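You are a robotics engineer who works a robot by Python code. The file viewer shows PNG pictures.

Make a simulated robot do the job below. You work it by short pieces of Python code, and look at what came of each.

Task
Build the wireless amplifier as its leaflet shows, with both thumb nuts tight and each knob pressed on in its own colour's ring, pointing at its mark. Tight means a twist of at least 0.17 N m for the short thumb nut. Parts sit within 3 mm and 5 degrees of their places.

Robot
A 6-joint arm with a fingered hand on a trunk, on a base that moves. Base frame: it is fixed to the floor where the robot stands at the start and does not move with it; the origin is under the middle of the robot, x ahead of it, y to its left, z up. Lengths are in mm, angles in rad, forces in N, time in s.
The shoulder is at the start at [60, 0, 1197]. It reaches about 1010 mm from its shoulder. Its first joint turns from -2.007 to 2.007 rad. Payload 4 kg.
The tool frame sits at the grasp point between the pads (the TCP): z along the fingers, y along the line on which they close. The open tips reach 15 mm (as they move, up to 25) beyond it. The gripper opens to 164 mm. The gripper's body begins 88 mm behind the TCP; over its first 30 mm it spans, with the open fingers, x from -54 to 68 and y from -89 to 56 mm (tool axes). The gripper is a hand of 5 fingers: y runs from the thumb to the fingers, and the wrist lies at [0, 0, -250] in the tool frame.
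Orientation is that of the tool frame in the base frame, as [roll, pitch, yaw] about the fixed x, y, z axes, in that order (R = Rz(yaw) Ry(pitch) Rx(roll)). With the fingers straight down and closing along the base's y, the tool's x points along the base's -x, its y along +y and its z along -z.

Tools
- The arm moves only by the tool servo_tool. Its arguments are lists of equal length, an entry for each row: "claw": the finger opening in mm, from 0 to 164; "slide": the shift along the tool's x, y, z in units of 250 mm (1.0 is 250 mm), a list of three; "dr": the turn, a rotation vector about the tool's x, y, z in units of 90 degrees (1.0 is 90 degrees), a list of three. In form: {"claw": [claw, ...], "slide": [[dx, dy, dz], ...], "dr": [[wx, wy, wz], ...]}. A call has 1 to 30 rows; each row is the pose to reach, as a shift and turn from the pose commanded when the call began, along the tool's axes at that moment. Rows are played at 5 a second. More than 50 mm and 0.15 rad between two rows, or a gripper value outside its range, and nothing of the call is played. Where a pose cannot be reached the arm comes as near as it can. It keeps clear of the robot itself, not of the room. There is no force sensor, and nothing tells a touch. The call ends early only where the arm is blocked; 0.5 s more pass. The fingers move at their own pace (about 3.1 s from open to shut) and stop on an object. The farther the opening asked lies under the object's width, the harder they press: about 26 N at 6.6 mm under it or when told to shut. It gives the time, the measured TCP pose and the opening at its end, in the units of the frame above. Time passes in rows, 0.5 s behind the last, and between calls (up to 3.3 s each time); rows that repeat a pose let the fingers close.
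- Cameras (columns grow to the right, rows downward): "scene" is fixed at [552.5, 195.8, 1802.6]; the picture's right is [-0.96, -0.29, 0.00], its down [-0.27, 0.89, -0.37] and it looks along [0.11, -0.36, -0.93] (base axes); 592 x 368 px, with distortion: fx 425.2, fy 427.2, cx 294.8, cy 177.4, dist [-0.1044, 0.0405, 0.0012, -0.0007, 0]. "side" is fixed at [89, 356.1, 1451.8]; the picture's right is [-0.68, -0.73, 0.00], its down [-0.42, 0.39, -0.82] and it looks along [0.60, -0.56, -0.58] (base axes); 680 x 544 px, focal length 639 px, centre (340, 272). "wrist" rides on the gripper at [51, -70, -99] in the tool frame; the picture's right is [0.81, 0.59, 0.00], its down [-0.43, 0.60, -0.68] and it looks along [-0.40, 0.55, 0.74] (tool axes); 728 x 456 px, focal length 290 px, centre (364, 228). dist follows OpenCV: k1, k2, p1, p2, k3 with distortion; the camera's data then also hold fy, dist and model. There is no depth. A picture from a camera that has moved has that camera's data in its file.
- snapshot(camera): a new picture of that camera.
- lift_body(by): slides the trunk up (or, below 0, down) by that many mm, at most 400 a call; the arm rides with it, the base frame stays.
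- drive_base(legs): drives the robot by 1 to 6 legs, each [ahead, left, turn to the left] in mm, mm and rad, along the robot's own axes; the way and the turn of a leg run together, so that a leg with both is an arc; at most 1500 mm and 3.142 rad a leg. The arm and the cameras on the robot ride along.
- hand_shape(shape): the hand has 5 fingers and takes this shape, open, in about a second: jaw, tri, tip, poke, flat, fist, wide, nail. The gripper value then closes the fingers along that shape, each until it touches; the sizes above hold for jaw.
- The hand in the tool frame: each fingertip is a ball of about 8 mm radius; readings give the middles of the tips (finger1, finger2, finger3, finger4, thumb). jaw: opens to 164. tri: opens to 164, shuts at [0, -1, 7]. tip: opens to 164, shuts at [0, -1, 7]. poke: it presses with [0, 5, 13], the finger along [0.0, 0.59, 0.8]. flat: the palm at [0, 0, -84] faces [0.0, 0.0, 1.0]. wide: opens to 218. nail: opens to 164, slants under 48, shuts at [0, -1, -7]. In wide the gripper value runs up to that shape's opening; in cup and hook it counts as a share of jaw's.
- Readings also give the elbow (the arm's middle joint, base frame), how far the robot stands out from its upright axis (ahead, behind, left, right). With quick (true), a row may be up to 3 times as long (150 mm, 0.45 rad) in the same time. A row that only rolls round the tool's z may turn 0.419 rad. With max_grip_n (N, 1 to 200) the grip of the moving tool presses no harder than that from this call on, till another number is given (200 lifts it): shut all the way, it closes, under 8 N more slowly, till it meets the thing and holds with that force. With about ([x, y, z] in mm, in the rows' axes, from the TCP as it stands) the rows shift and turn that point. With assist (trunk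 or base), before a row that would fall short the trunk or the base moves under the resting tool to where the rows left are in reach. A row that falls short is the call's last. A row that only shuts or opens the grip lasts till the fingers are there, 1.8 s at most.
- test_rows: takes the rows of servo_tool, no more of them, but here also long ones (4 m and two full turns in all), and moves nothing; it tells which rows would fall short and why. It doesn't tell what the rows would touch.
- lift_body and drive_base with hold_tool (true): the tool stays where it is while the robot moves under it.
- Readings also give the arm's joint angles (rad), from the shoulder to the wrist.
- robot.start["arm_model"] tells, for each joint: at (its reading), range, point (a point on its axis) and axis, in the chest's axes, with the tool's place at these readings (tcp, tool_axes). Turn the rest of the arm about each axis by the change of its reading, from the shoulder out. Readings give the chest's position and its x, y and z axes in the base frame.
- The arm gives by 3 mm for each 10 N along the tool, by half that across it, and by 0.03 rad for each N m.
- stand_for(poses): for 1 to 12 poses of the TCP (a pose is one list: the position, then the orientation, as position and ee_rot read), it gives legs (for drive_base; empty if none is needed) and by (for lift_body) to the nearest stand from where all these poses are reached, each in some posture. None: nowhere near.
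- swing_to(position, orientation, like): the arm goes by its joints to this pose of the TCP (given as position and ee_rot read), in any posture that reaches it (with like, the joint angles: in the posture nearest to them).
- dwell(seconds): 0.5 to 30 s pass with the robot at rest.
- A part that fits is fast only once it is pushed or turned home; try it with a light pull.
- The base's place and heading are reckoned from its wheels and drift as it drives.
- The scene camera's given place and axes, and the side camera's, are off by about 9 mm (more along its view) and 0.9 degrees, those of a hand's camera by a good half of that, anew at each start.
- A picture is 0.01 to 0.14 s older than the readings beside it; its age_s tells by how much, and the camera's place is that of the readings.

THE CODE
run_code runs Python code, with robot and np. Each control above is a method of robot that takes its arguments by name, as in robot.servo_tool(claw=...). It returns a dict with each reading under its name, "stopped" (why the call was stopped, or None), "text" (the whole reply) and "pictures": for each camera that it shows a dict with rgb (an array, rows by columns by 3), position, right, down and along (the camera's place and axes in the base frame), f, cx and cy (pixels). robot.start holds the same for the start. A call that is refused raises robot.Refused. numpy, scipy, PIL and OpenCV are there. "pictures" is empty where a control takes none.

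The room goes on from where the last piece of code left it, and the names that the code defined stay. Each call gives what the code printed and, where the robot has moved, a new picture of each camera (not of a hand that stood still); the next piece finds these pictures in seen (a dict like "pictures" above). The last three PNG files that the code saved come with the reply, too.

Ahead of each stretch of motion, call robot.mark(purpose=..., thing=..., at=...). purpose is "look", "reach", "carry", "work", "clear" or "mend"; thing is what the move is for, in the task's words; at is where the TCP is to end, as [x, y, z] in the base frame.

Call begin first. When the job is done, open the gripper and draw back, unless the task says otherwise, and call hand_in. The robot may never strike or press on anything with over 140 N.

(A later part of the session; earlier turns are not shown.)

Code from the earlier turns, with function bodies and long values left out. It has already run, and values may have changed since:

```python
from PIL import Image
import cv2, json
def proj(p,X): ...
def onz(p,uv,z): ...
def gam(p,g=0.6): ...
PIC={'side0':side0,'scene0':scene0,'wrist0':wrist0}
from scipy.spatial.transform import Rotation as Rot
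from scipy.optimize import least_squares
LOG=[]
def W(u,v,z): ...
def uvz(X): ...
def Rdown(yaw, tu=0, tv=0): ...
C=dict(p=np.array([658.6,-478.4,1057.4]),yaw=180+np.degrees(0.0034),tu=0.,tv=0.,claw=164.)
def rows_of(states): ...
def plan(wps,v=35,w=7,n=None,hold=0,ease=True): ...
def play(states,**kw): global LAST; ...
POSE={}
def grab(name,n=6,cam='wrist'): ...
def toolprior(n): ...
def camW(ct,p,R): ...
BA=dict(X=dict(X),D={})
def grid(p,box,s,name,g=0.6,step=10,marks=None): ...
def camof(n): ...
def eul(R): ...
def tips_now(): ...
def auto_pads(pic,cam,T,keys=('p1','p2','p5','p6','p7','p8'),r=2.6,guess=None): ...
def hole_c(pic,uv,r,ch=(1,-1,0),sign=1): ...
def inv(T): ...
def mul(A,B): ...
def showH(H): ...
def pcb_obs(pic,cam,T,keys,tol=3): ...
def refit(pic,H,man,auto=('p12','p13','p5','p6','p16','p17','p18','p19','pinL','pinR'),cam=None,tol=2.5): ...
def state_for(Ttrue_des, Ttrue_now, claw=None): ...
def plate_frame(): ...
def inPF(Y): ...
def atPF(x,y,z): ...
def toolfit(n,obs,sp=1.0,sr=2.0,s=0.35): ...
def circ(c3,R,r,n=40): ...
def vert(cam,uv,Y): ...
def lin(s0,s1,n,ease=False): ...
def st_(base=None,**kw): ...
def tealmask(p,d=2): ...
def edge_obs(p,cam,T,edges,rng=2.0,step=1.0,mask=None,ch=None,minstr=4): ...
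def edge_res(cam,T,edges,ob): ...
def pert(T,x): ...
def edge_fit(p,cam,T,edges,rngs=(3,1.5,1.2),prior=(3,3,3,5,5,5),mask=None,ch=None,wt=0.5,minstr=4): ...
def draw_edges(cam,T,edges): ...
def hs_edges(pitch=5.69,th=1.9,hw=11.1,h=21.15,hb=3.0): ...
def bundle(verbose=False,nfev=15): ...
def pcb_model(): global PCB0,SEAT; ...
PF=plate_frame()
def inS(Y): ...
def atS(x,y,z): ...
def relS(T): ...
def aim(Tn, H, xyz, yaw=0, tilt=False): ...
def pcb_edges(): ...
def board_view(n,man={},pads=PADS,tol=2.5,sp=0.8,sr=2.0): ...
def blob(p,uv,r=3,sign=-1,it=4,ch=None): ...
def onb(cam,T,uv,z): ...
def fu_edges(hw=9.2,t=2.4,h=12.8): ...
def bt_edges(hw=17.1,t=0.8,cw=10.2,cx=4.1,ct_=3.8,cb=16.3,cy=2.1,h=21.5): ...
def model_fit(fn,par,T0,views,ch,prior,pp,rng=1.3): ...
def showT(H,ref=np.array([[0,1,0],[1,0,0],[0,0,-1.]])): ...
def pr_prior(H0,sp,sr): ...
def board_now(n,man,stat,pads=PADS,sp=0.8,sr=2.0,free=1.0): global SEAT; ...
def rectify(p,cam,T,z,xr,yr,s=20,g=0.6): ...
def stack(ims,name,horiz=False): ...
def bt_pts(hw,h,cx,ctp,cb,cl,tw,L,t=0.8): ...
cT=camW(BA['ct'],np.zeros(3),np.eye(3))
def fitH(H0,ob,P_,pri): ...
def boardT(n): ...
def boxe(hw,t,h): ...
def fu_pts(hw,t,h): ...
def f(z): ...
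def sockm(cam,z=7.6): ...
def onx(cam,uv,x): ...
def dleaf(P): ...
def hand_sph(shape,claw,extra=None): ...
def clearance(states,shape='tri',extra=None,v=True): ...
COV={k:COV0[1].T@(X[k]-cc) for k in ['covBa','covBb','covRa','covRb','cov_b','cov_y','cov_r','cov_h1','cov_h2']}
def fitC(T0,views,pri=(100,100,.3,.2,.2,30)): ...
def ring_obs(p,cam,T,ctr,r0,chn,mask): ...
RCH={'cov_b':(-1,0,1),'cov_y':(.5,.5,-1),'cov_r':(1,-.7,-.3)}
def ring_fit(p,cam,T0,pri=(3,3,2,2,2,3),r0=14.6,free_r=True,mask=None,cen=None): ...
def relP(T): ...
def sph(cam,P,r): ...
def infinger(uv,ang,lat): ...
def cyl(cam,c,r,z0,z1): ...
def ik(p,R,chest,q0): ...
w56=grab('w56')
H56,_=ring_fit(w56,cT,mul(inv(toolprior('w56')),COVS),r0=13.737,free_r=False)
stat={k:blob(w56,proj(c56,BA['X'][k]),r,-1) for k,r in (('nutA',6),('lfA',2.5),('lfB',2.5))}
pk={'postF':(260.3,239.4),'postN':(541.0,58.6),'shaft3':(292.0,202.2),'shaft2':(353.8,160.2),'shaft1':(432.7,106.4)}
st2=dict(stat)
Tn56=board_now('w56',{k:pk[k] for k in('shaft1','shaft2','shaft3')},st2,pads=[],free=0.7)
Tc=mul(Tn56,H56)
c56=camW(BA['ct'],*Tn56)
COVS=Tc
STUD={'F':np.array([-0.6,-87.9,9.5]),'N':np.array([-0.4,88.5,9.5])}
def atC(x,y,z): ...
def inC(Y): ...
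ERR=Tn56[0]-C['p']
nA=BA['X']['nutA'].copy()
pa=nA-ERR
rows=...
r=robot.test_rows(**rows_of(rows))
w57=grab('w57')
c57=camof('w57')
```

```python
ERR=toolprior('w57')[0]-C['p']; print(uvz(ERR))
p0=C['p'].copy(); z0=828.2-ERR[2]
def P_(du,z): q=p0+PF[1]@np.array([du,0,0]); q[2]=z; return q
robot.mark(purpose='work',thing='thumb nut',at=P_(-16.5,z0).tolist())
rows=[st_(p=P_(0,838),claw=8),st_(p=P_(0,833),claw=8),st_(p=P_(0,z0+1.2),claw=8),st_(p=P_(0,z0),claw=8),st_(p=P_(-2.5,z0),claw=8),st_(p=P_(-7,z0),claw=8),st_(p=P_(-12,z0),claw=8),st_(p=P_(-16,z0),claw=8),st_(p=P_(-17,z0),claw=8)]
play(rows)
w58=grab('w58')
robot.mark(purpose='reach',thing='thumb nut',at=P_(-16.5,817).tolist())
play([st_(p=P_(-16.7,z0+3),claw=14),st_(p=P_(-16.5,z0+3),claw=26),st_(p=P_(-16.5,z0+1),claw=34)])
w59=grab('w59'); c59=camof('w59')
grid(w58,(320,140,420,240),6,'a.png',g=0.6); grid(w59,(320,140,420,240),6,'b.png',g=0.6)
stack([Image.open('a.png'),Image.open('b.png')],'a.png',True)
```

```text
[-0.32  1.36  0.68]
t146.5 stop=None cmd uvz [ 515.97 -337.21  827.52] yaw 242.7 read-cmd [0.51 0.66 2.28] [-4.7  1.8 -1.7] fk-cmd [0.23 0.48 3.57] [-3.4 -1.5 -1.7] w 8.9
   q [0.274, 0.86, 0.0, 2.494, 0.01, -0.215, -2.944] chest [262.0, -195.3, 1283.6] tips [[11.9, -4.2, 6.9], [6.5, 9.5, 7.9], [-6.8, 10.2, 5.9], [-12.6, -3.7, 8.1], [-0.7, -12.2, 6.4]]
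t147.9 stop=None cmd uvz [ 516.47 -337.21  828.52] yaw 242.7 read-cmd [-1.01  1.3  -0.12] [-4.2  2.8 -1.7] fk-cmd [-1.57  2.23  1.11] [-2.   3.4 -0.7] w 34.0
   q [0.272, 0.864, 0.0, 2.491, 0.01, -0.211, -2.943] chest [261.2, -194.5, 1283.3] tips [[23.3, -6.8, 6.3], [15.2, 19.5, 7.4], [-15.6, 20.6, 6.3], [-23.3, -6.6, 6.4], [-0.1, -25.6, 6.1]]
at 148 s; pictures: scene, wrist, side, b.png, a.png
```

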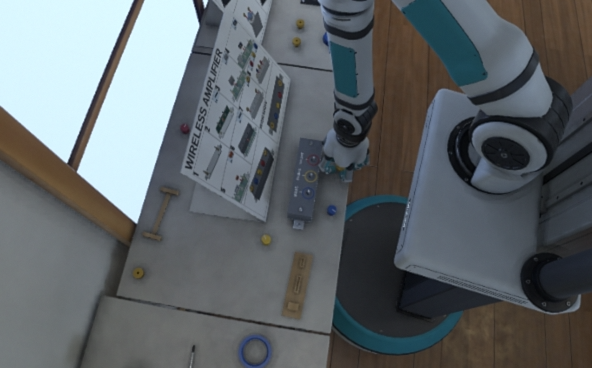

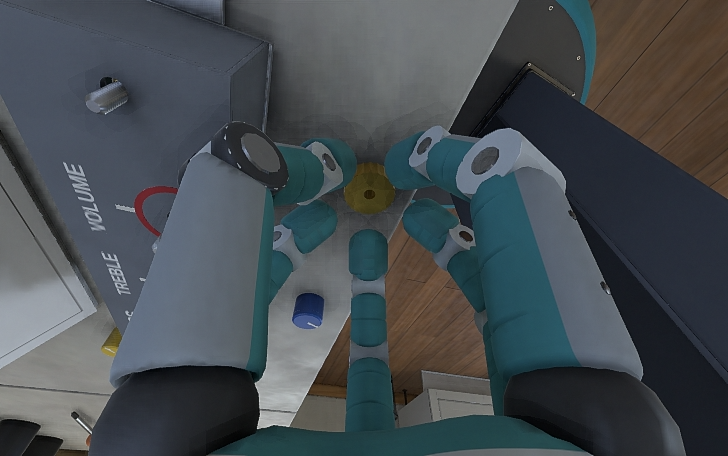

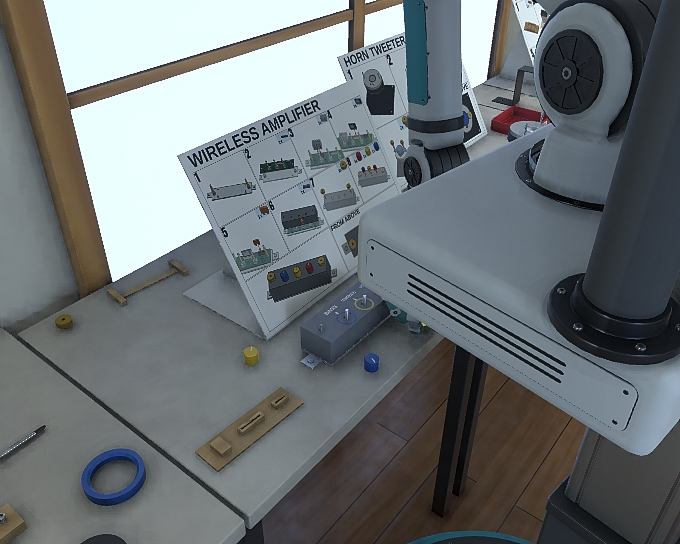

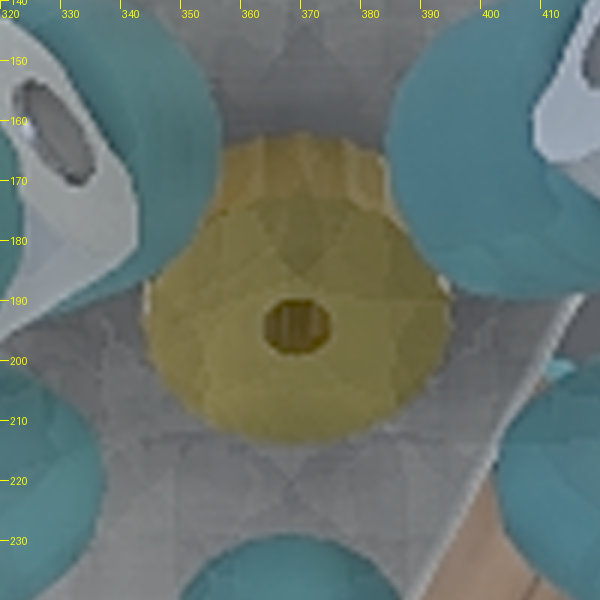

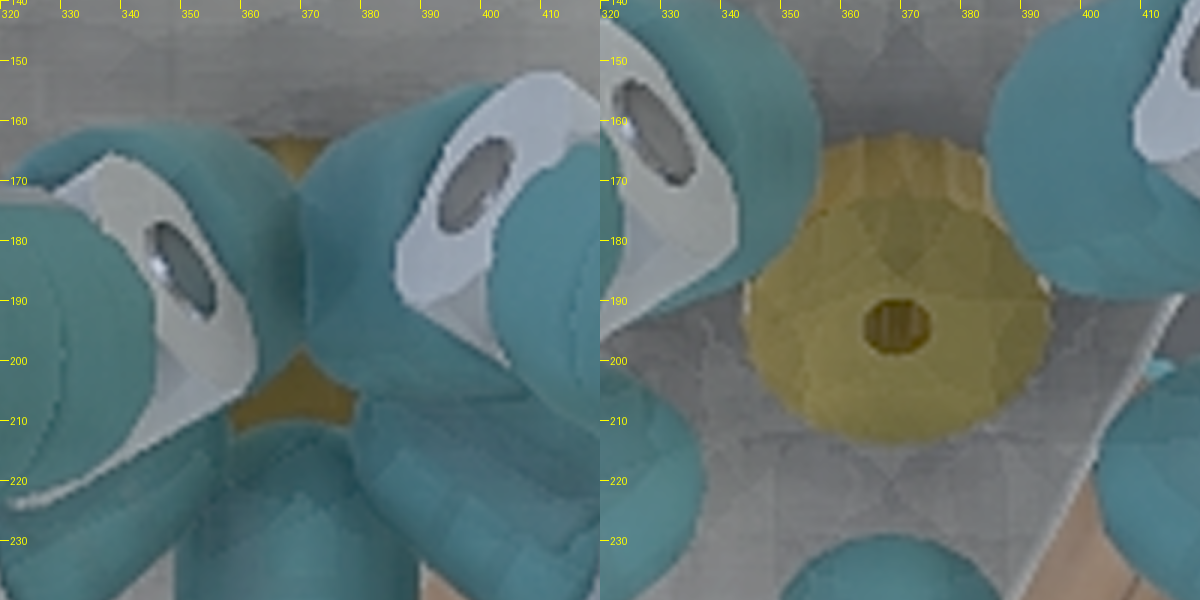

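```python
T59=toolprior('w59'); hb=blob(w59,(369.5,194.3),7,-1); Y=onz(c59,hb,812.5); print(hb,uvz(Y),T59[1].T@(Y-T59[0]))
ERR=T59[0]-C['p']; pg=Y-ERR; pg[2]=817.4-ERR[2]; print(uvz(ERR),uvz(pg))
robot.mark(purpose='reach',thing='thumb nut',at=pg.tolist())
play([st_(p=pg+[0,0,7],claw=33),st_(p=pg+[0,0,2.5],claw=32),st_(p=pg,claw=30),st_(p=pg,claw=22),st_(p=pg,claw=10),st_(p=pg,claw=10)],max_grip_n=12)
w60=grab('w60'); c60=camof('w60')
grid(w60,(320,150,420,260),8,'a.png',g=0.6)
```

```text
(369.48, 194.49) [ 516.01 -336.62  812.5 ] [ 0.26 -0.39 16.18]
[-0.58  1.07  0.16] [ 516.59 -337.69  817.24]
t150.3 stop=None cmd uvz [ 516.59 -337.69  817.24] yaw 242.7 read-cmd [-2.52  1.17  0.16] [-4.2  2.8 -1.7] fk-cmd [-1.86  2.25  0.37] [-1.9  3.4 -1.6] w 26.3
   q [0.274, 0.908, 0.0, 2.468, 0.009, -0.232, -2.943] chest [261.2, -194.5, 1283.3] tips [[15.3, -5.3, 3.9], [11.4, 14.6, 4.5], [-11.2, 13.6, 5.4], [-17.3, -5.2, 5.3], [-0.2, -18.3, 4.8]]
at 150 s; pictures: scene, wrist, side, a.png
```

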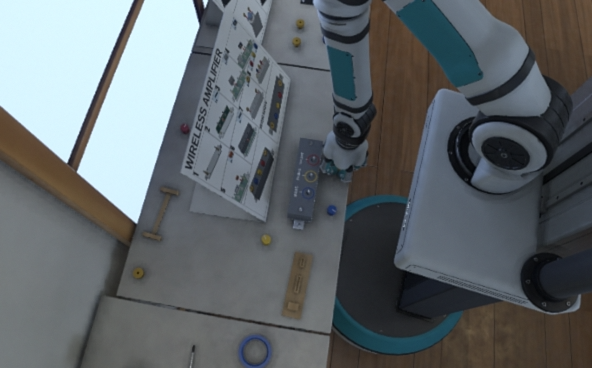

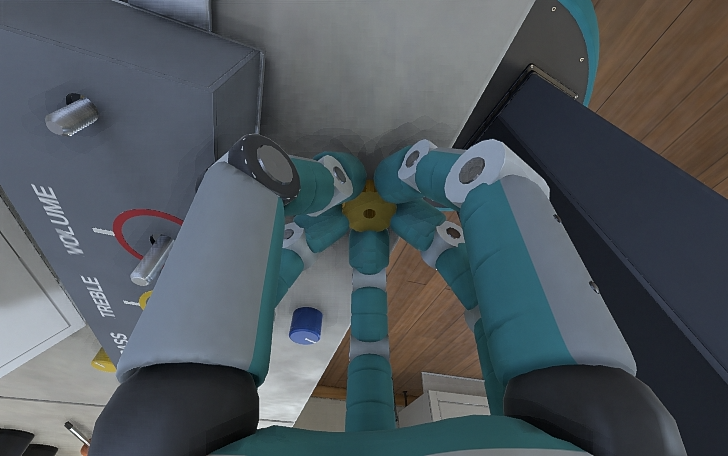

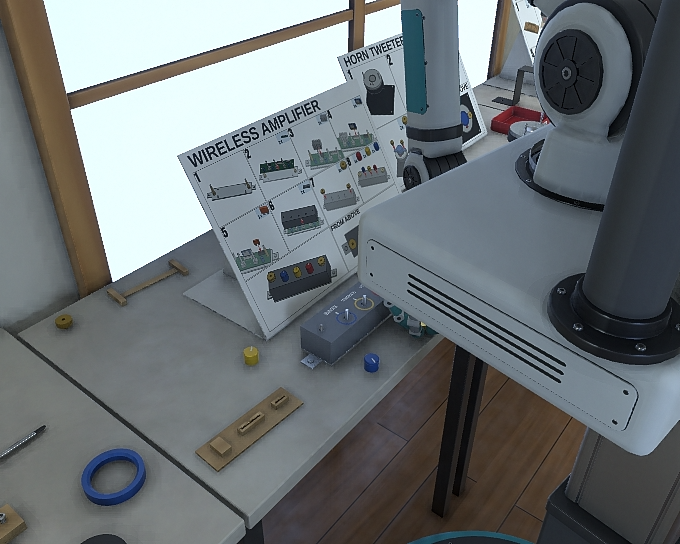

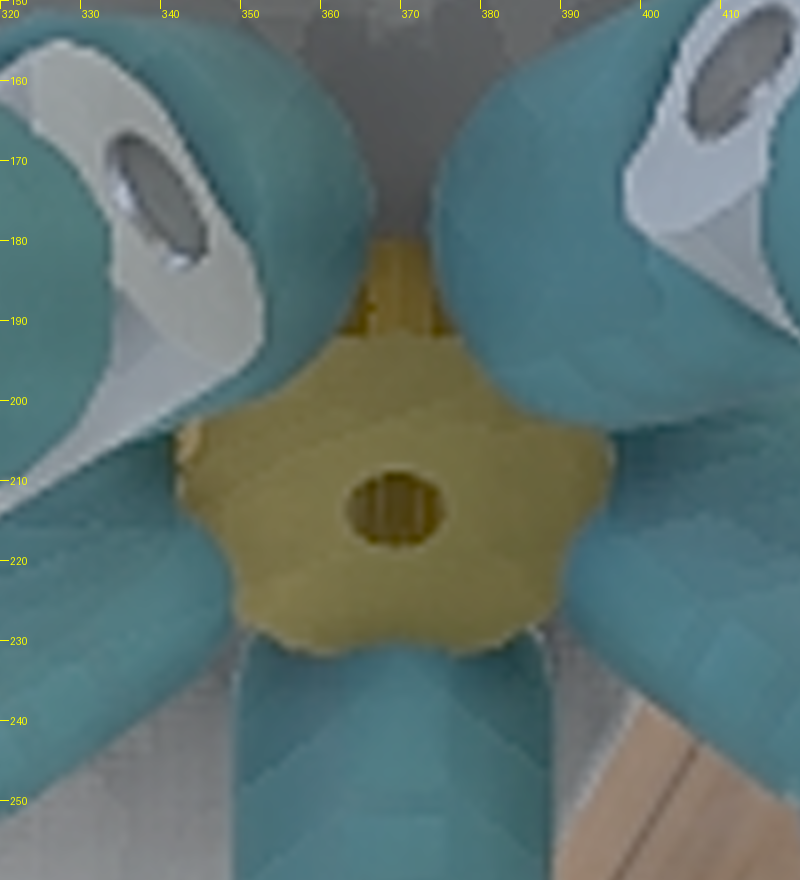

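```python
T60=toolprior('w60'); hb60=blob(w60,(369.5,213.7),8,-1); Y=onz(c60,hb60,812.5); HN=T60[1].T@(Y-T60[0]); print(hb60,HN)
sF=atC(*STUD['F']); print(uvz(sF))
ph=sF-ERR; ph[2]=sF[2]+13+HN[2]+7
robot.mark(purpose='carry',thing='thumb nut',at=ph.tolist())
play([st_(d=[0,0,2]),st_(d=[0,0,6]),st_(d=[0,0,14])])
w61=grab('w61'); hb61=blob(w61,hb60,8,-1); print(hb61)
grid(w61,(320,150,420,260),8,'a.png',g=0.6)
print([ (r_['t'],r_['fingertips']) for c_,r_ in LOG if r_['t'] in (58.0,62.1)])
```

```text
(369.68, 213.65) [-1.21  1.62  4.79]
[ 600.24 -369.76  853.8 ]
t151.4 stop=None cmd uvz [ 516.59 -337.69  831.24] yaw 242.7 read-cmd [-0.91  2.56 -0.64] [-2.8  3.3 -3.7] fk-cmd [-2.79  2.73  0.37] [-1.7  4.3 -2.7] w 26.3
   q [0.274, 0.857, 0.0, 2.496, 0.01, -0.208, -2.943] chest [261.0, -194.4, 1283.3] tips [[15.3, -5.3, 3.9], [11.4, 14.6, 4.5], [-11.2, 13.6, 5.4], [-17.3, -5.2, 5.3], [-0.2, -18.3, 4.8]]
(369.36, 213.31)
[(58.0, [[15.8, -8.5, 5.0], [14.6, 19.2, 6.2], [-9.9, 13.9, 6.3], [-23.5, -7.1, 6.3], [-0.5, -18.8, 5.1]]), (62.1, [[17.7, -6.6, 5.8], [13.9, 19.7, 6.7], [-10.8, 13.3, 5.1], [-23.4, -8.2, 6.4], [0.3, -20.2, 5.4]])]
at 151 s; pictures: scene, wrist, side, a.png
```

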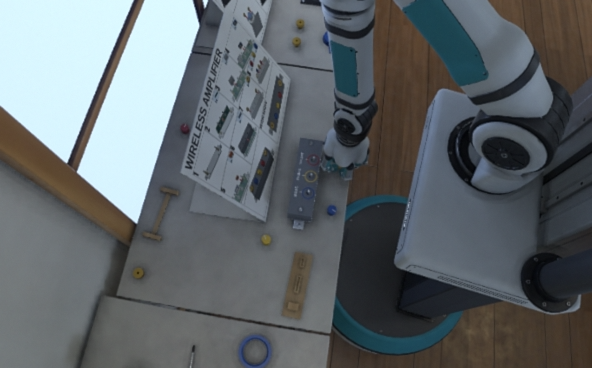

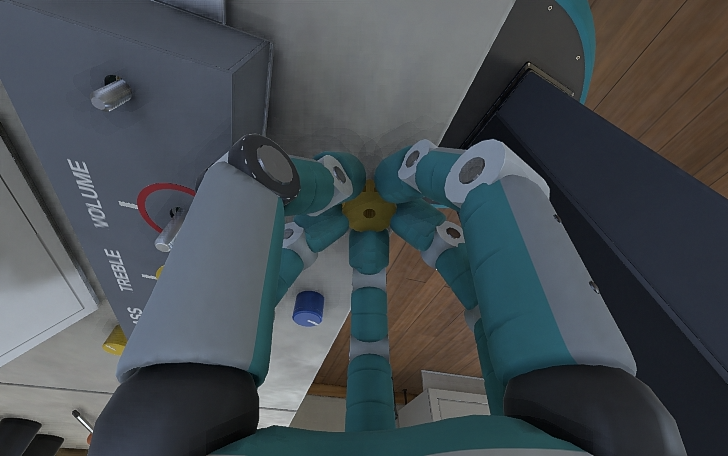

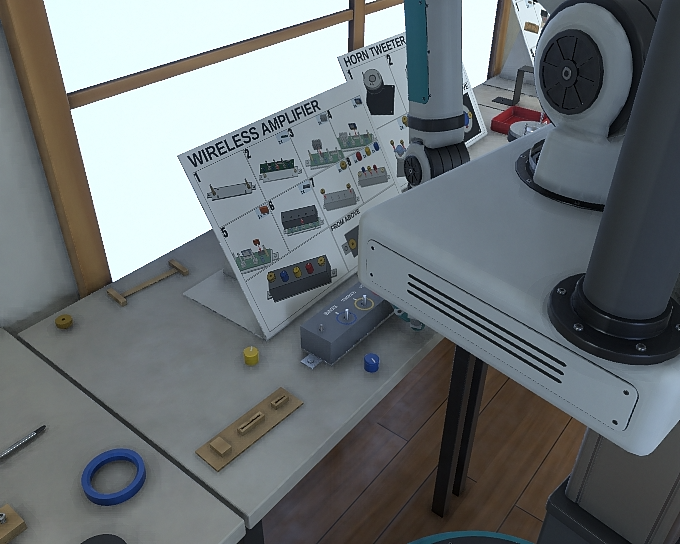

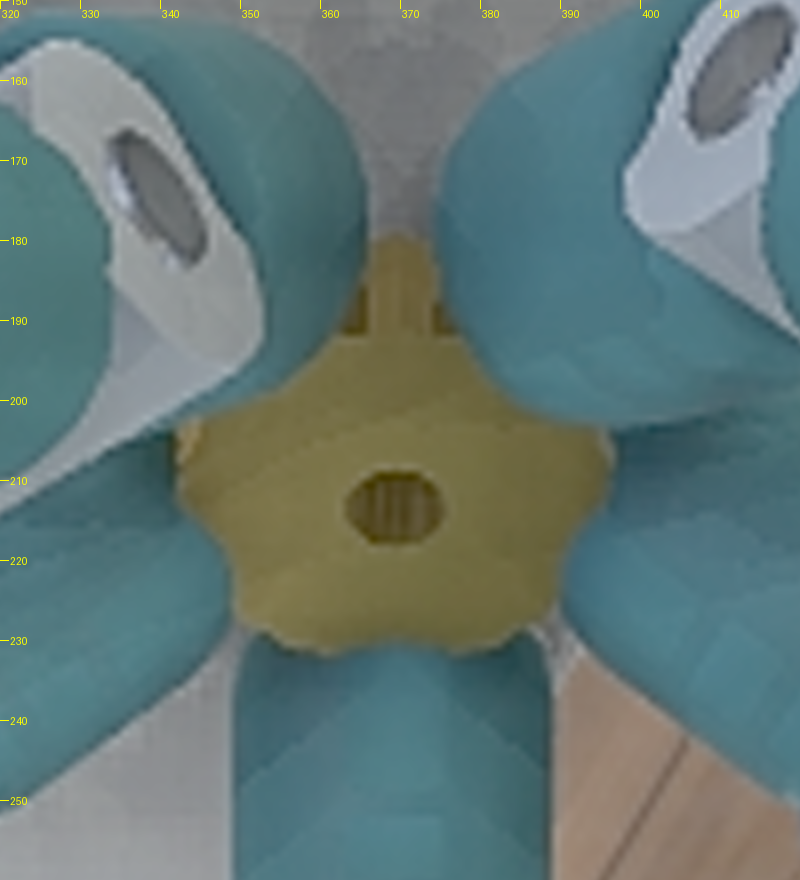

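```python
HN=np.array([-0.2,0.2,2.5])
ph=sF-W(-0.5,1.2,-0.5); ph[2]=sF[2]+15.5+5
robot.mark(purpose='carry',thing='thumb nut',at=ph.tolist())
rows=plan([dict(p=W(519,-340,852)),dict(p=W(535,-350,869)),dict(p=W(572,-365,879)),dict(p=ph+[0,0,2]),dict(p=ph)],v=16)
print(len(rows),clearance(rows,'jaw')); r=robot.test_rows(**rows_of(rows)); print(r['text'][:100])
if 'every row' in r['text']:
    play(rows)
    w62=grab('w62'); c62=camof('w62')
    Image.fromarray(gam(w62,0.7)).resize((1456,912),Image.BICUBIC).save('a.png')
    grid(w62,(320,150,420,260),8,'b.png',g=0.6,marks=[proj(c62,sF)])
```

```text
(516,-337,836|242|128) (517,-339,846|242|131) (522,-342,858|242|134) (533,-349,868|242|130) (545,-355,873|242|123) (559,-361,877|242|113) (573,-365,878|242|102) (592,-369,878|242|85) (600,-370,876|242|78) (600,-370,874|242|76)
10 76.48360682000938
every row is in reach
fingertips at the last pose, as now bent (base frame): [[643.0, -299.0, 870.0]
t153.7 stop=None cmd uvz [ 600.74 -370.96  874.3 ] yaw 242.7 read-cmd [ 0.07  2.76 -0.5 ] [-2.8  3.3 -3.7] fk-cmd [-1.    2.27  1.27] [-2.6  1.7 -3. ] w 26.2
   q [0.264, 0.714, 0.0, 2.335, -0.024, 0.093, -2.899] chest [261.4, -194.5, 1283.3] tips [[15.3, -5.3, 3.9], [10.1, 13.8, 4.9], [-10.0, 14.0, 4.9], [-17.3, -5.2, 5.3], [-0.2, -18.3, 4.8]]
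at 154 s; pictures: scene, wrist, side, a.png, b.png
```

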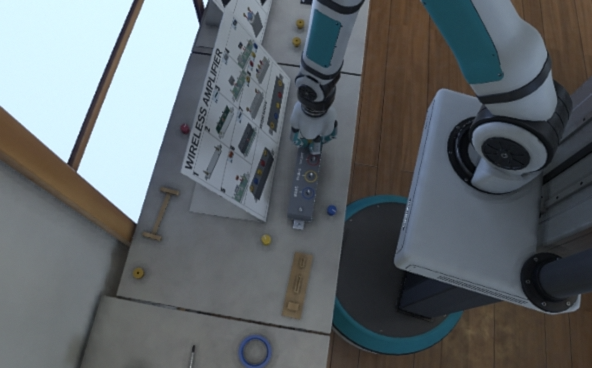

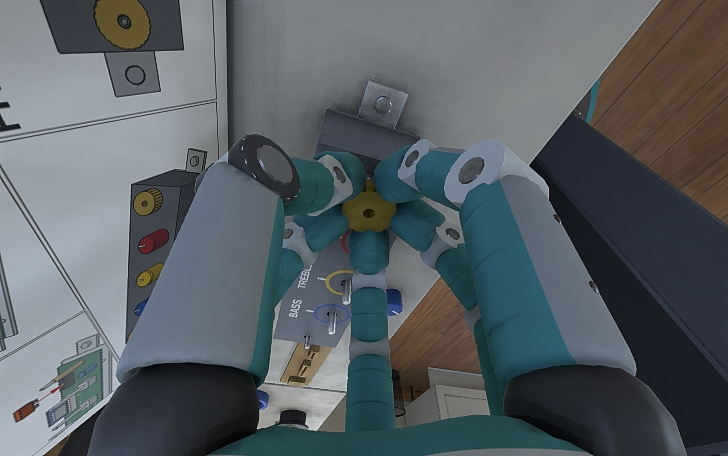

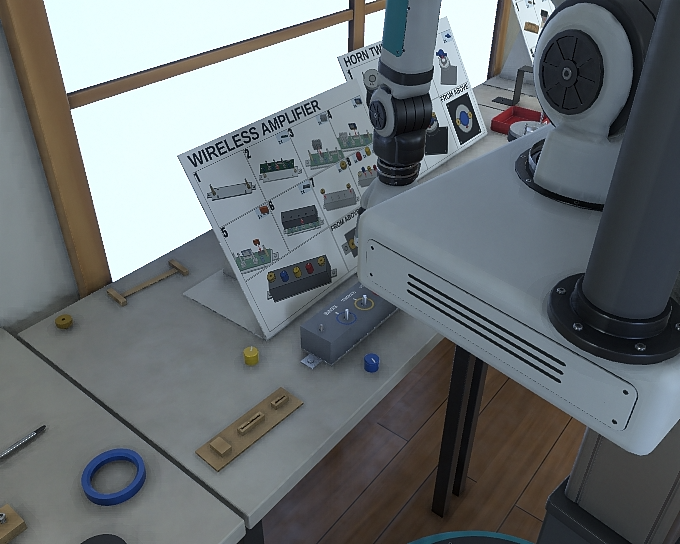

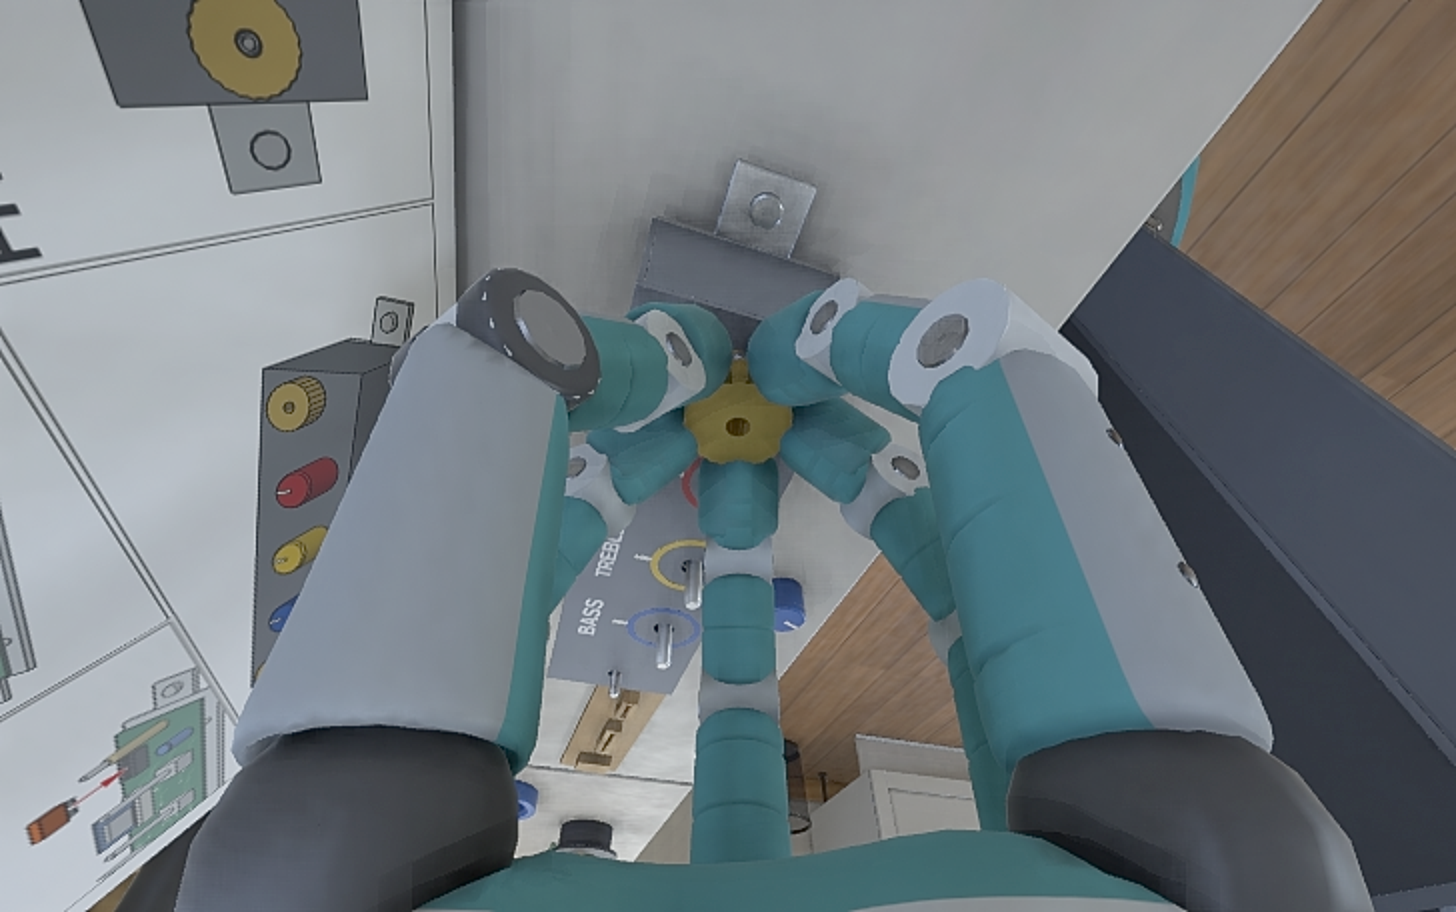

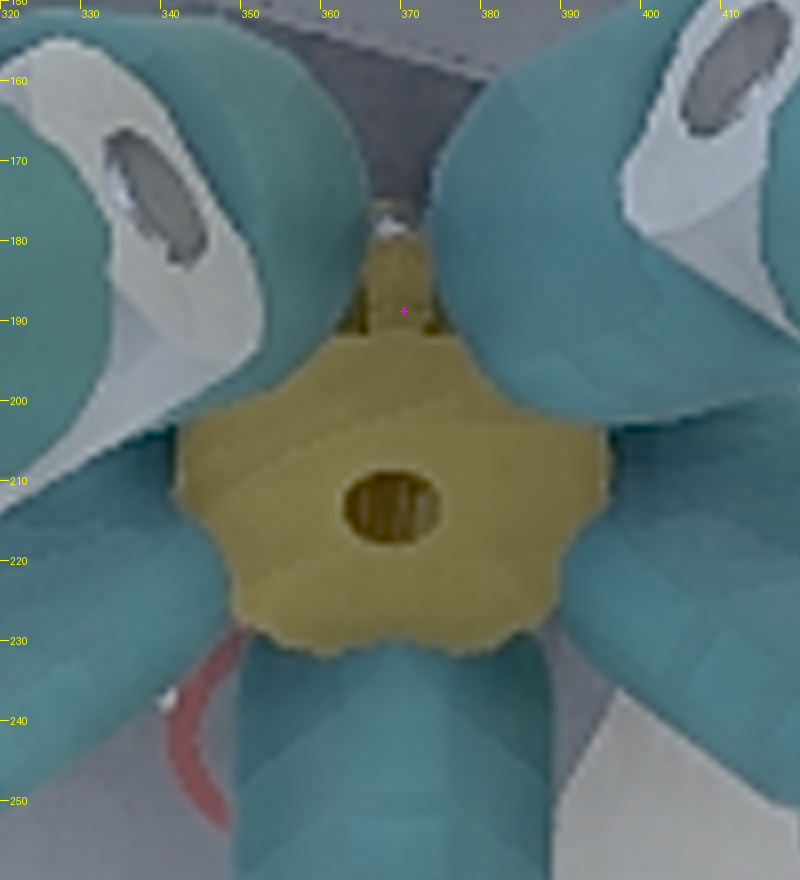

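```python
grid(w62,(305,70,430,165),9,'a.png',g=0.7)
grid(w62,(265,270,365,360),10,'b.png',g=0.7)
grid(w57,(70,0,330,130),5,'c.png',g=0.7)
for k in ['tabFRa','tabFLa','plFR','plFL','lfB','lfD','lfS','lfA']: print(k,inC(BA['X'][k]).round(1),proj(c62,BA['X'][k]))
```

```text
tabFRa [ -12.5 -121.7  -43.4] [408.21  92.09]
tabFLa [  10.9 -122.3  -43.5] [368.89  77.07]
plFR [ -30.3 -100.2  -42.2] [420.98 136.97]
plFL [  28.8 -100.3  -42.2] [327.33 107.12]
lfB [109.3 -42.3   5.6] [144.24 200.56]
lfD [ 108.1 -255.7   -1.2] [ -339.1  -2181.41]
lfS [ 94.3 -57.3 -20.3] [194.11 159.12]
lfA [ 106.1 -124.5   -1.5] [123.47  18.  ]
at 154 s; pictures: a.png, b.png, c.png
```

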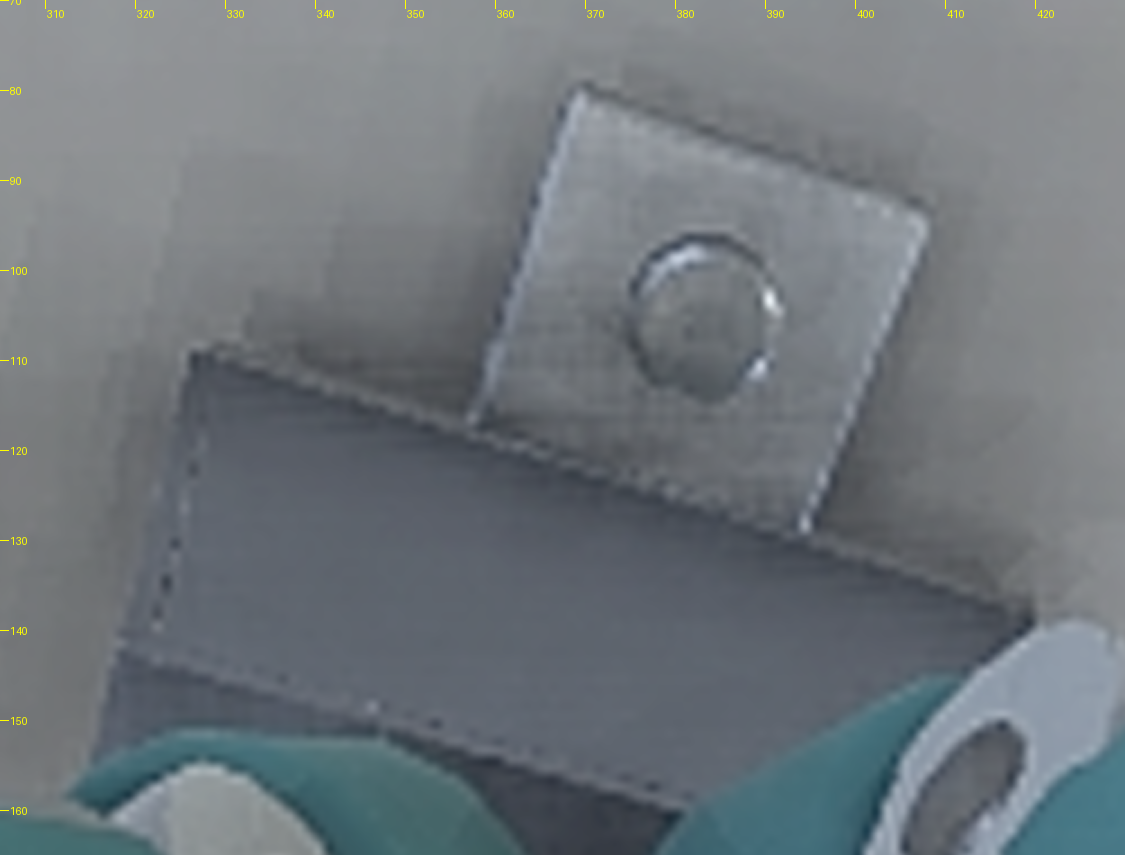

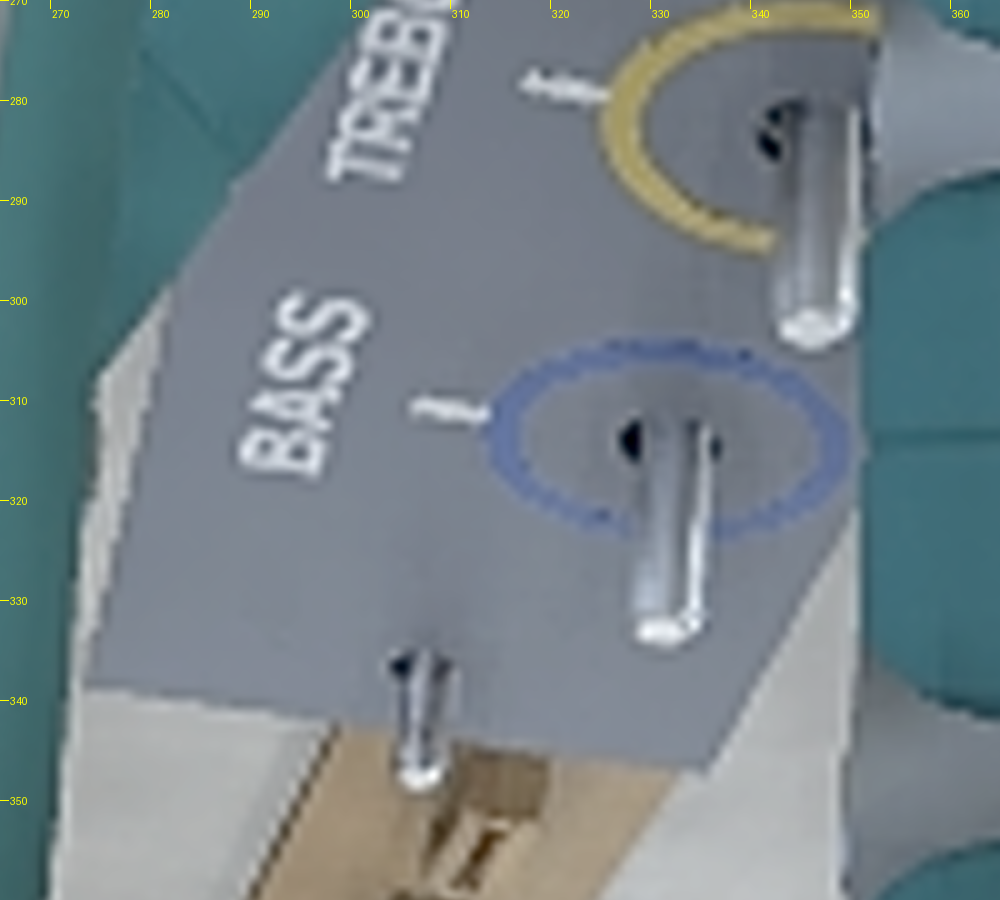

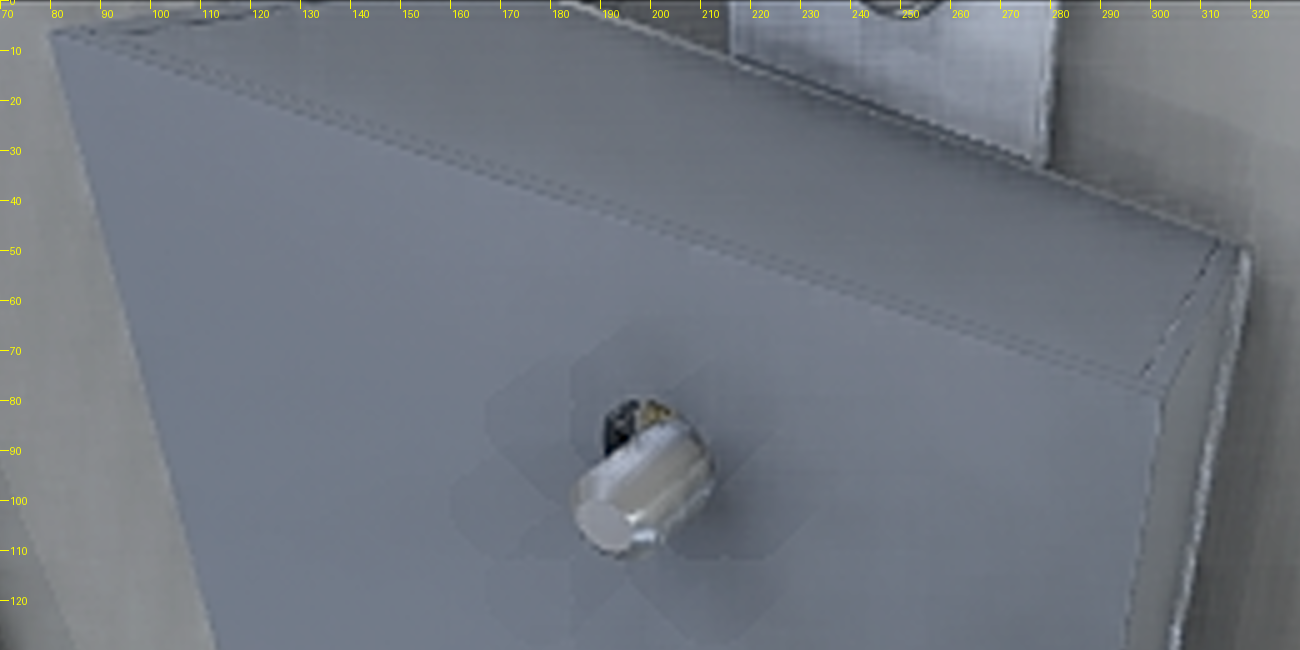

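```python
ims=[]
for p_,b in [(w57,(180,76,220,116)),(w57,(212,196,252,240)),(w59,(80,72,130,118)),(w61,(85,70,135,116))]:
    grid(p_,b,8,'a.png',g=0.7,step=5); ims.append(Image.open('a.png').copy())
stack(ims,'a.png',True)
ims=[]
for p_,b in [(w59,(215,55,255,95)),(w61,(215,52,255,92)),(w61,(148,205,192,255)),(w56,(210,195,250,235)),(w56,(265,240,305,280))]:
    grid(p_,b,7,'b.png',g=0.6,step=5); ims.append(Image.open('b.png').copy())
stack(ims,'b.png',True)
print(blob(w62,(124,21.5),8,-1),blob(w62,(144.5,203.8),2.5,-1),blob(w62,(194.5,161.5),3,1))
```

```text
(124.11, 21.43) (144.28, 202.9) (193.01, 161.18)
at 154 s; pictures: a.png, b.png
```

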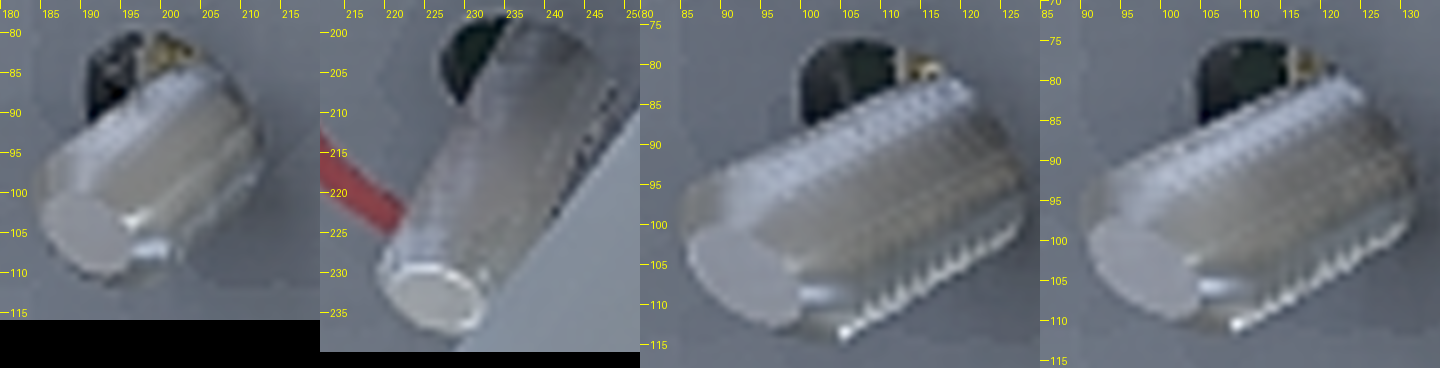

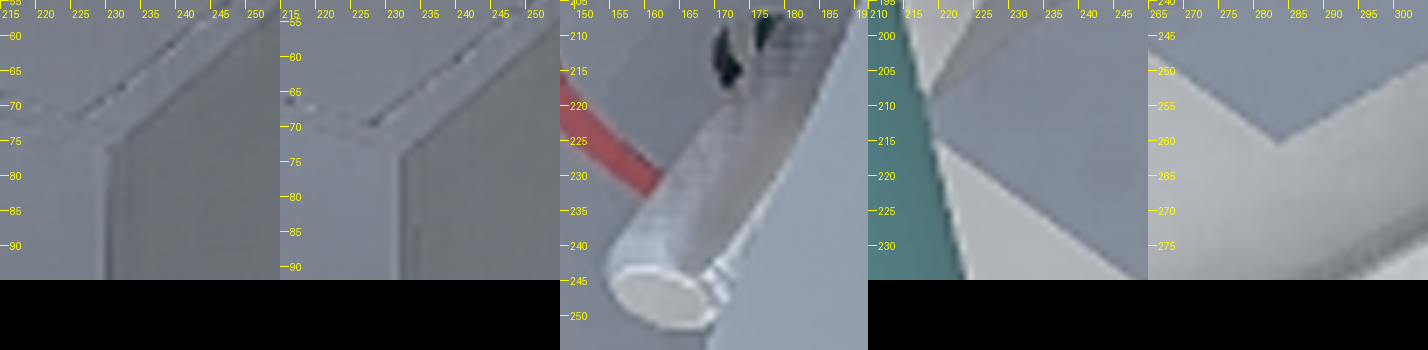

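```python
CP={'sF':(np.array([-0.6,-87.9,9.5]),(1,1,1)),'sN':(np.array([-0.4,88.5,9.5]),(1,1,1)),
    'sh1':(np.array([-12.1,43.85,15.2]),(.7,.7,1)),'sh2':(np.array([-12.1,-0.3,15.2]),(.7,.7,1)),'sh3':(np.array([-12.1,-44.4,15.2]),(.7,.7,1)),
    'Ra':(np.array([-29.1,-101.4,0]),(.3,.3,.05)),'Rb':(np.array([29.1,-101.4,0]),(.3,.3,.05)),'Ba':(np.array([-29.1,101.4,0]),(.3,.3,.05)),'Bb':(np.array([29.1,101.4,0]),(.3,.3,.05)),
    'Rb0':(np.array([29.1,-101.4,-41.2]),(.3,.3,.7)),'Ra0':(np.array([-29.1,-101.4,-41.2]),(.3,.3,.7))}
for k in('lfA','lfB'): CP[k]=(inC(BA['X'][k]),(1,1,1))
CO={'w56':{'sF':pk['postF'],'sN':pk['postN'],'sh1':pk['shaft1'],'sh2':pk['shaft2'],'sh3':pk['shaft3'],'Rb':(283.6,260.8),'lfA':(327.88,312.92),'lfB':(405.98,290.52)},
    'w57':{'sF':(190.6,104.8),'sh3':(226.3,233.2),'Ra':(302.2,79.3),'Rb':(80,6.5)},
    'w59':{'sF':(93.2,106.2),'Ra':(230.8,76.3)},
    'w61':{'sF':(97.8,103.5),'Ra':(232.3,74.2),'sh3':(162.5,247.4)},
    'w62':{'sN':(306.8,347.6),'sh1':(330.8,333.1),'sh2':(346.0,302.8),'Rb':(317.6,142.3),'Rb0':(326.2,109.2),'Ba':(335.6,347.4),'Bb':(273.3,338.8),'lfA':(124.11,21.43),'lfB':(144.28,202.9)}}
CT={}; CX={k:v[0].copy() for k,v in CP.items()}; RO={}
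def ringres(cam,ob):
    r=[]; o=inC(cam['position'])
    for k,uv in ob.items():
        D=(cam['along']+np.outer((uv[:,0]-cam['cx'])/cam['f'],cam['right'])+np.outer((uv[:,1]-cam['cy'])/cam['f'],cam['down']))@COVS[1]
        P=o+D*(-o[2]/D[:,2])[:,None]; r.append((np.linalg.norm(P[:,:2]-COV[k][:2],axis=1)-13.737)/0.3)
    return np.concatenate(r) if r else np.zeros(0)
def getrings(n,T):
    cam=camW(BA['ct'],*T); m=tealmask(PIC[n],2); ob={k:ring_obs(PIC[n],cam,COVS,COV[k],13.737,RCH[k],m) for k in RCH}; return {k:v for k,v in ob.items() if len(v)>8}
def lbundle(views=None,fixpts=False,sp=0.8,sr=2.0):
    views=views or list(CO); ks=list(CP); pri={n:toolprior(n) for n in views}
    def T(n,x): return pri[n][0]+x[:3],Rot.from_rotvec(x[3:]/1000).as_matrix()@pri[n][1]
    x=np.r_[np.zeros(6*len(views)),np.concatenate([CX[k] for k in ks])]
    def f(x,det=None):
        r=[]; Xa=x[6*len(views):].reshape(-1,3)
        for i,n in enumerate(views):
            d=x[6*i:6*i+6]; cam=camW(BA['ct'],*T(n,d)); r+=[d[:3]/sp,d[3:]/sr]
            if CO[n]:
                e=np.atleast_2d(proj(cam,[atC(*Xa[ks.index(k)]) for k in CO[n]]))-np.array(list(CO[n].values())); r.append(e.ravel()/0.35)
                if det is not None: det+=[(n,k,ee.round(1).tolist()) for k,ee in zip(CO[n],e) if np.abs(ee).max()>0.7]
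            if n in RO: r.append(ringres(cam,RO[n]))
        r+=[(Xa[i]-CX[k])/0.05 if fixpts else (Xa[i]-CP[k][0])/np.array(CP[k][1]) for i,k in enumerate(ks)]
        return np.concatenate(r)
    for it in range(2):
        s=least_squares(f,x,loss='soft_l1',f_scale=1.5,max_nfev=12); x=s.x
        for i,n in enumerate(views): CT[n]=T(n,x[6*i:6*i+6]); RO[n]=getrings(n,CT[n])
    det=[]; f(x,det); sg=np.sqrt(np.diag(np.linalg.pinv(s.jac.T@s.jac)))
    if not fixpts: CX.update({k:x[6*len(views):].reshape(-1,3)[i] for i,k in enumerate(ks)})
    print('out',det)
    for i,n in enumerate(views): print(n,'true-cmd',uvz(CT[n][0]-POSE[n]['cmd'][:3]),(Rot.from_matrix(CT[n][1]@Rdown(*POSE[n]['cmd'][3:6]).T).as_rotvec()*1000).round(1),'tcp in cover',inC(CT[n][0]),'+-',sg[6*i:6*i+3],{k:len(v) for k,v in RO[n].items()})
lbundle(); print({k:v.round(2) for k,v in CX.items()})
hb62=blob(w62,(369,213.3),8,-1); print(hb62)
def intool(uv,z):
    d=cT['along']+(uv[0]-cT['cx'])/cT['f']*cT['right']+(uv[1]-cT['cy'])/cT['f']*cT['down']; return cT['position']+d*(z-cT['position'][2])/d[2]
for z in(2,2.5,3,3.5): h=intool(hb62,z); T=CT['w62']; print(h,inC(T[0]+T[1]@(h+[0,0,13]))-CX['sF'])
```

```text
out []
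w56 true-cmd [-0.44  1.2  -0.78] [-0.6  4.7  0. ] tcp in cover [ 0.49  0.18 47.62] +- [0.1  0.08 0.14] {'cov_b': 45, 'cov_y': 45, 'cov_r': 42}
w57 true-cmd [0.38 0.22 0.56] [-4.   2.9 -2.6] tcp in cover [-67.03 -54.02  -1.75] +- [0.09 0.2  0.26] {'cov_y': 10, 'cov_r': 25}
w59 true-cmd [ 0.52 -0.21  0.07] [-3.   3.3 -1.6] tcp in cover [-83.39 -54.43 -15.73] +- [0.16 0.28 0.3 ] {'cov_r': 18}
w61 true-cmd [ 0.14  0.19 -0.48] [-2.2  4.  -2.7] tcp in cover [-83.66 -54.5  -13.55] +- [0.15 0.27 0.29] {'cov_r': 21}
w62 true-cmd [ 0.22  0.38 -0.31] [-1.6  2.5 -4.8] tcp in cover [  0.1  -88.74  29.69] +- [0.15 0.25 0.29] {'cov_b': 32, 'cov_y': 23}
{'sF': array([ -0.62, -87.72,   9.63]), 'sN': array([-0.35, 88.56,  9.45]), 'sh1': array([-12.4 ,  43.88,  15.95]), 'sh2': array([-12.44,   0.01,  15.93]), 'sh3': array([-12.53, -43.93,  15.84]), 'Ra': array([ -29.34, -101.28,   -0.  ]), 'Rb': array([  29.41, -101.09,   -0.  ]), 'Ba': array([-29.08, 101.27,  -0.01]), 'Bb': array([ 29.36, 101.31,  -0.  ]), 'Rb0': array([  29.35, -101.27,  -40.92]), 'Ra0': array([ -29.1, -101.4,  -41.2]), 'lfA': array([ 106.41, -125.04,   -2.04]), 'lfB': array([109.63, -42.63,   5.63])}
(368.44, 213.31)
[-0.24 -0.78  2.  ] [ 1.45 -1.3   5.06]
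[-0.47 -0.44  2.5 ] [ 1.31 -0.91  4.56]
[-0.71 -0.1   3.  ] [ 1.18 -0.52  4.06]
[-0.95  0.24  3.5 ] [ 1.04 -0.13  3.56]
at 154 s; pictures: none, as the robot has not moved
```

```python
dB=COVS[1]@np.array([-0.7,0.7,0])
robot.mark(purpose='carry',thing='thumb nut',at=(C['p']+dB+[0,0,-8.5]).tolist())
play([st_(d=dB+[0,0,-1.5]),st_(d=dB+[0,0,-4]),st_(d=dB+[0,0,-6.3]),st_(d=dB+[0,0,-8.5])])
w63=grab('w63'); 
def autoobs(n,ref,keys,T0=None):
    # follows landmarks from an earlier, similar picture by patch matching
    c1=camW(BA['ct'],*CT[ref]); Tp=toolprior(n); T1=T0 or (Tp[0]+CT[ref][0]-toolprior(ref)[0],Tp[1]); c2=camW(BA['ct'],*T1); o={}
    g1=cv2.cvtColor(PIC[ref]['rgb'].astype(np.uint8),cv2.COLOR_RGB2GRAY); g2=cv2.cvtColor(PIC[n]['rgb'].astype(np.uint8),cv2.COLOR_RGB2GRAY)
    g2=np.clip(g2*(np.median(g1)/np.median(g2)),0,255).astype(np.uint8)
    for k in keys:
        if k not in CO[ref]: continue
        a=np.array(CO[ref][k],np.float32); b=(a+proj(c2,atC(*CX[k]))-proj(c1,atC(*CX[k]))).astype(np.float32)
        q,s_,e=cv2.calcOpticalFlowPyrLK(g1,g2,(a-.5).reshape(1,1,2),(b-.5).reshape(1,1,2).copy(),winSize=(9,9),maxLevel=0,flags=cv2.OPTFLOW_USE_INITIAL_FLOW)
        if s_[0,0] and np.linalg.norm(q[0,0]+.5-b)<4.5 and e[0,0]<14: o[k]=tuple((q[0,0]+.5).tolist())
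    CO[n]=o; print(n,list(o))
autoobs('w63','w62',list(CO['w62'])); lbundle(['w63'],True)
hb63=blob(w63,(369,213.3),8,-1); print(hb63)
grid(w63,(320,150,420,260),8,'b.png',g=0.6)
```

```text
t154.9 stop=None cmd uvz [ 600.03 -370.27  865.8 ] yaw 242.7 read-cmd [-1.02  0.81  0.1 ] [-0.1  4.1 -1.7] fk-cmd [-2.85  2.46  0.31] [-1.5  5.4 -2. ] w 26.2
   q [0.264, 0.744, 0.0, 2.327, -0.03, 0.075, -2.894] chest [261.3, -194.7, 1283.3] tips [[15.6, -5.9, 5.3], [10.1, 13.8, 4.9], [-10.0, 14.0, 4.9], [-17.3, -5.2, 5.3], [-0.2, -18.3, 4.8]]
w63 ['sN', 'sh1', 'sh2', 'Rb', 'Rb0', 'Ba', 'Bb', 'lfA', 'lfB']
out [('w63', 'Bb', [-2.3, 0.3])]
w63 true-cmd [-0.09  0.1  -0.97] [-1.8  3.  -5.1] tcp in cover [ -0.9  -88.31  20.53] +- [0.12 0.09 0.13] {'cov_b': 33, 'cov_y': 23}
(369.51, 213.2)
at 155 s; pictures: scene, wrist, side, b.png
```

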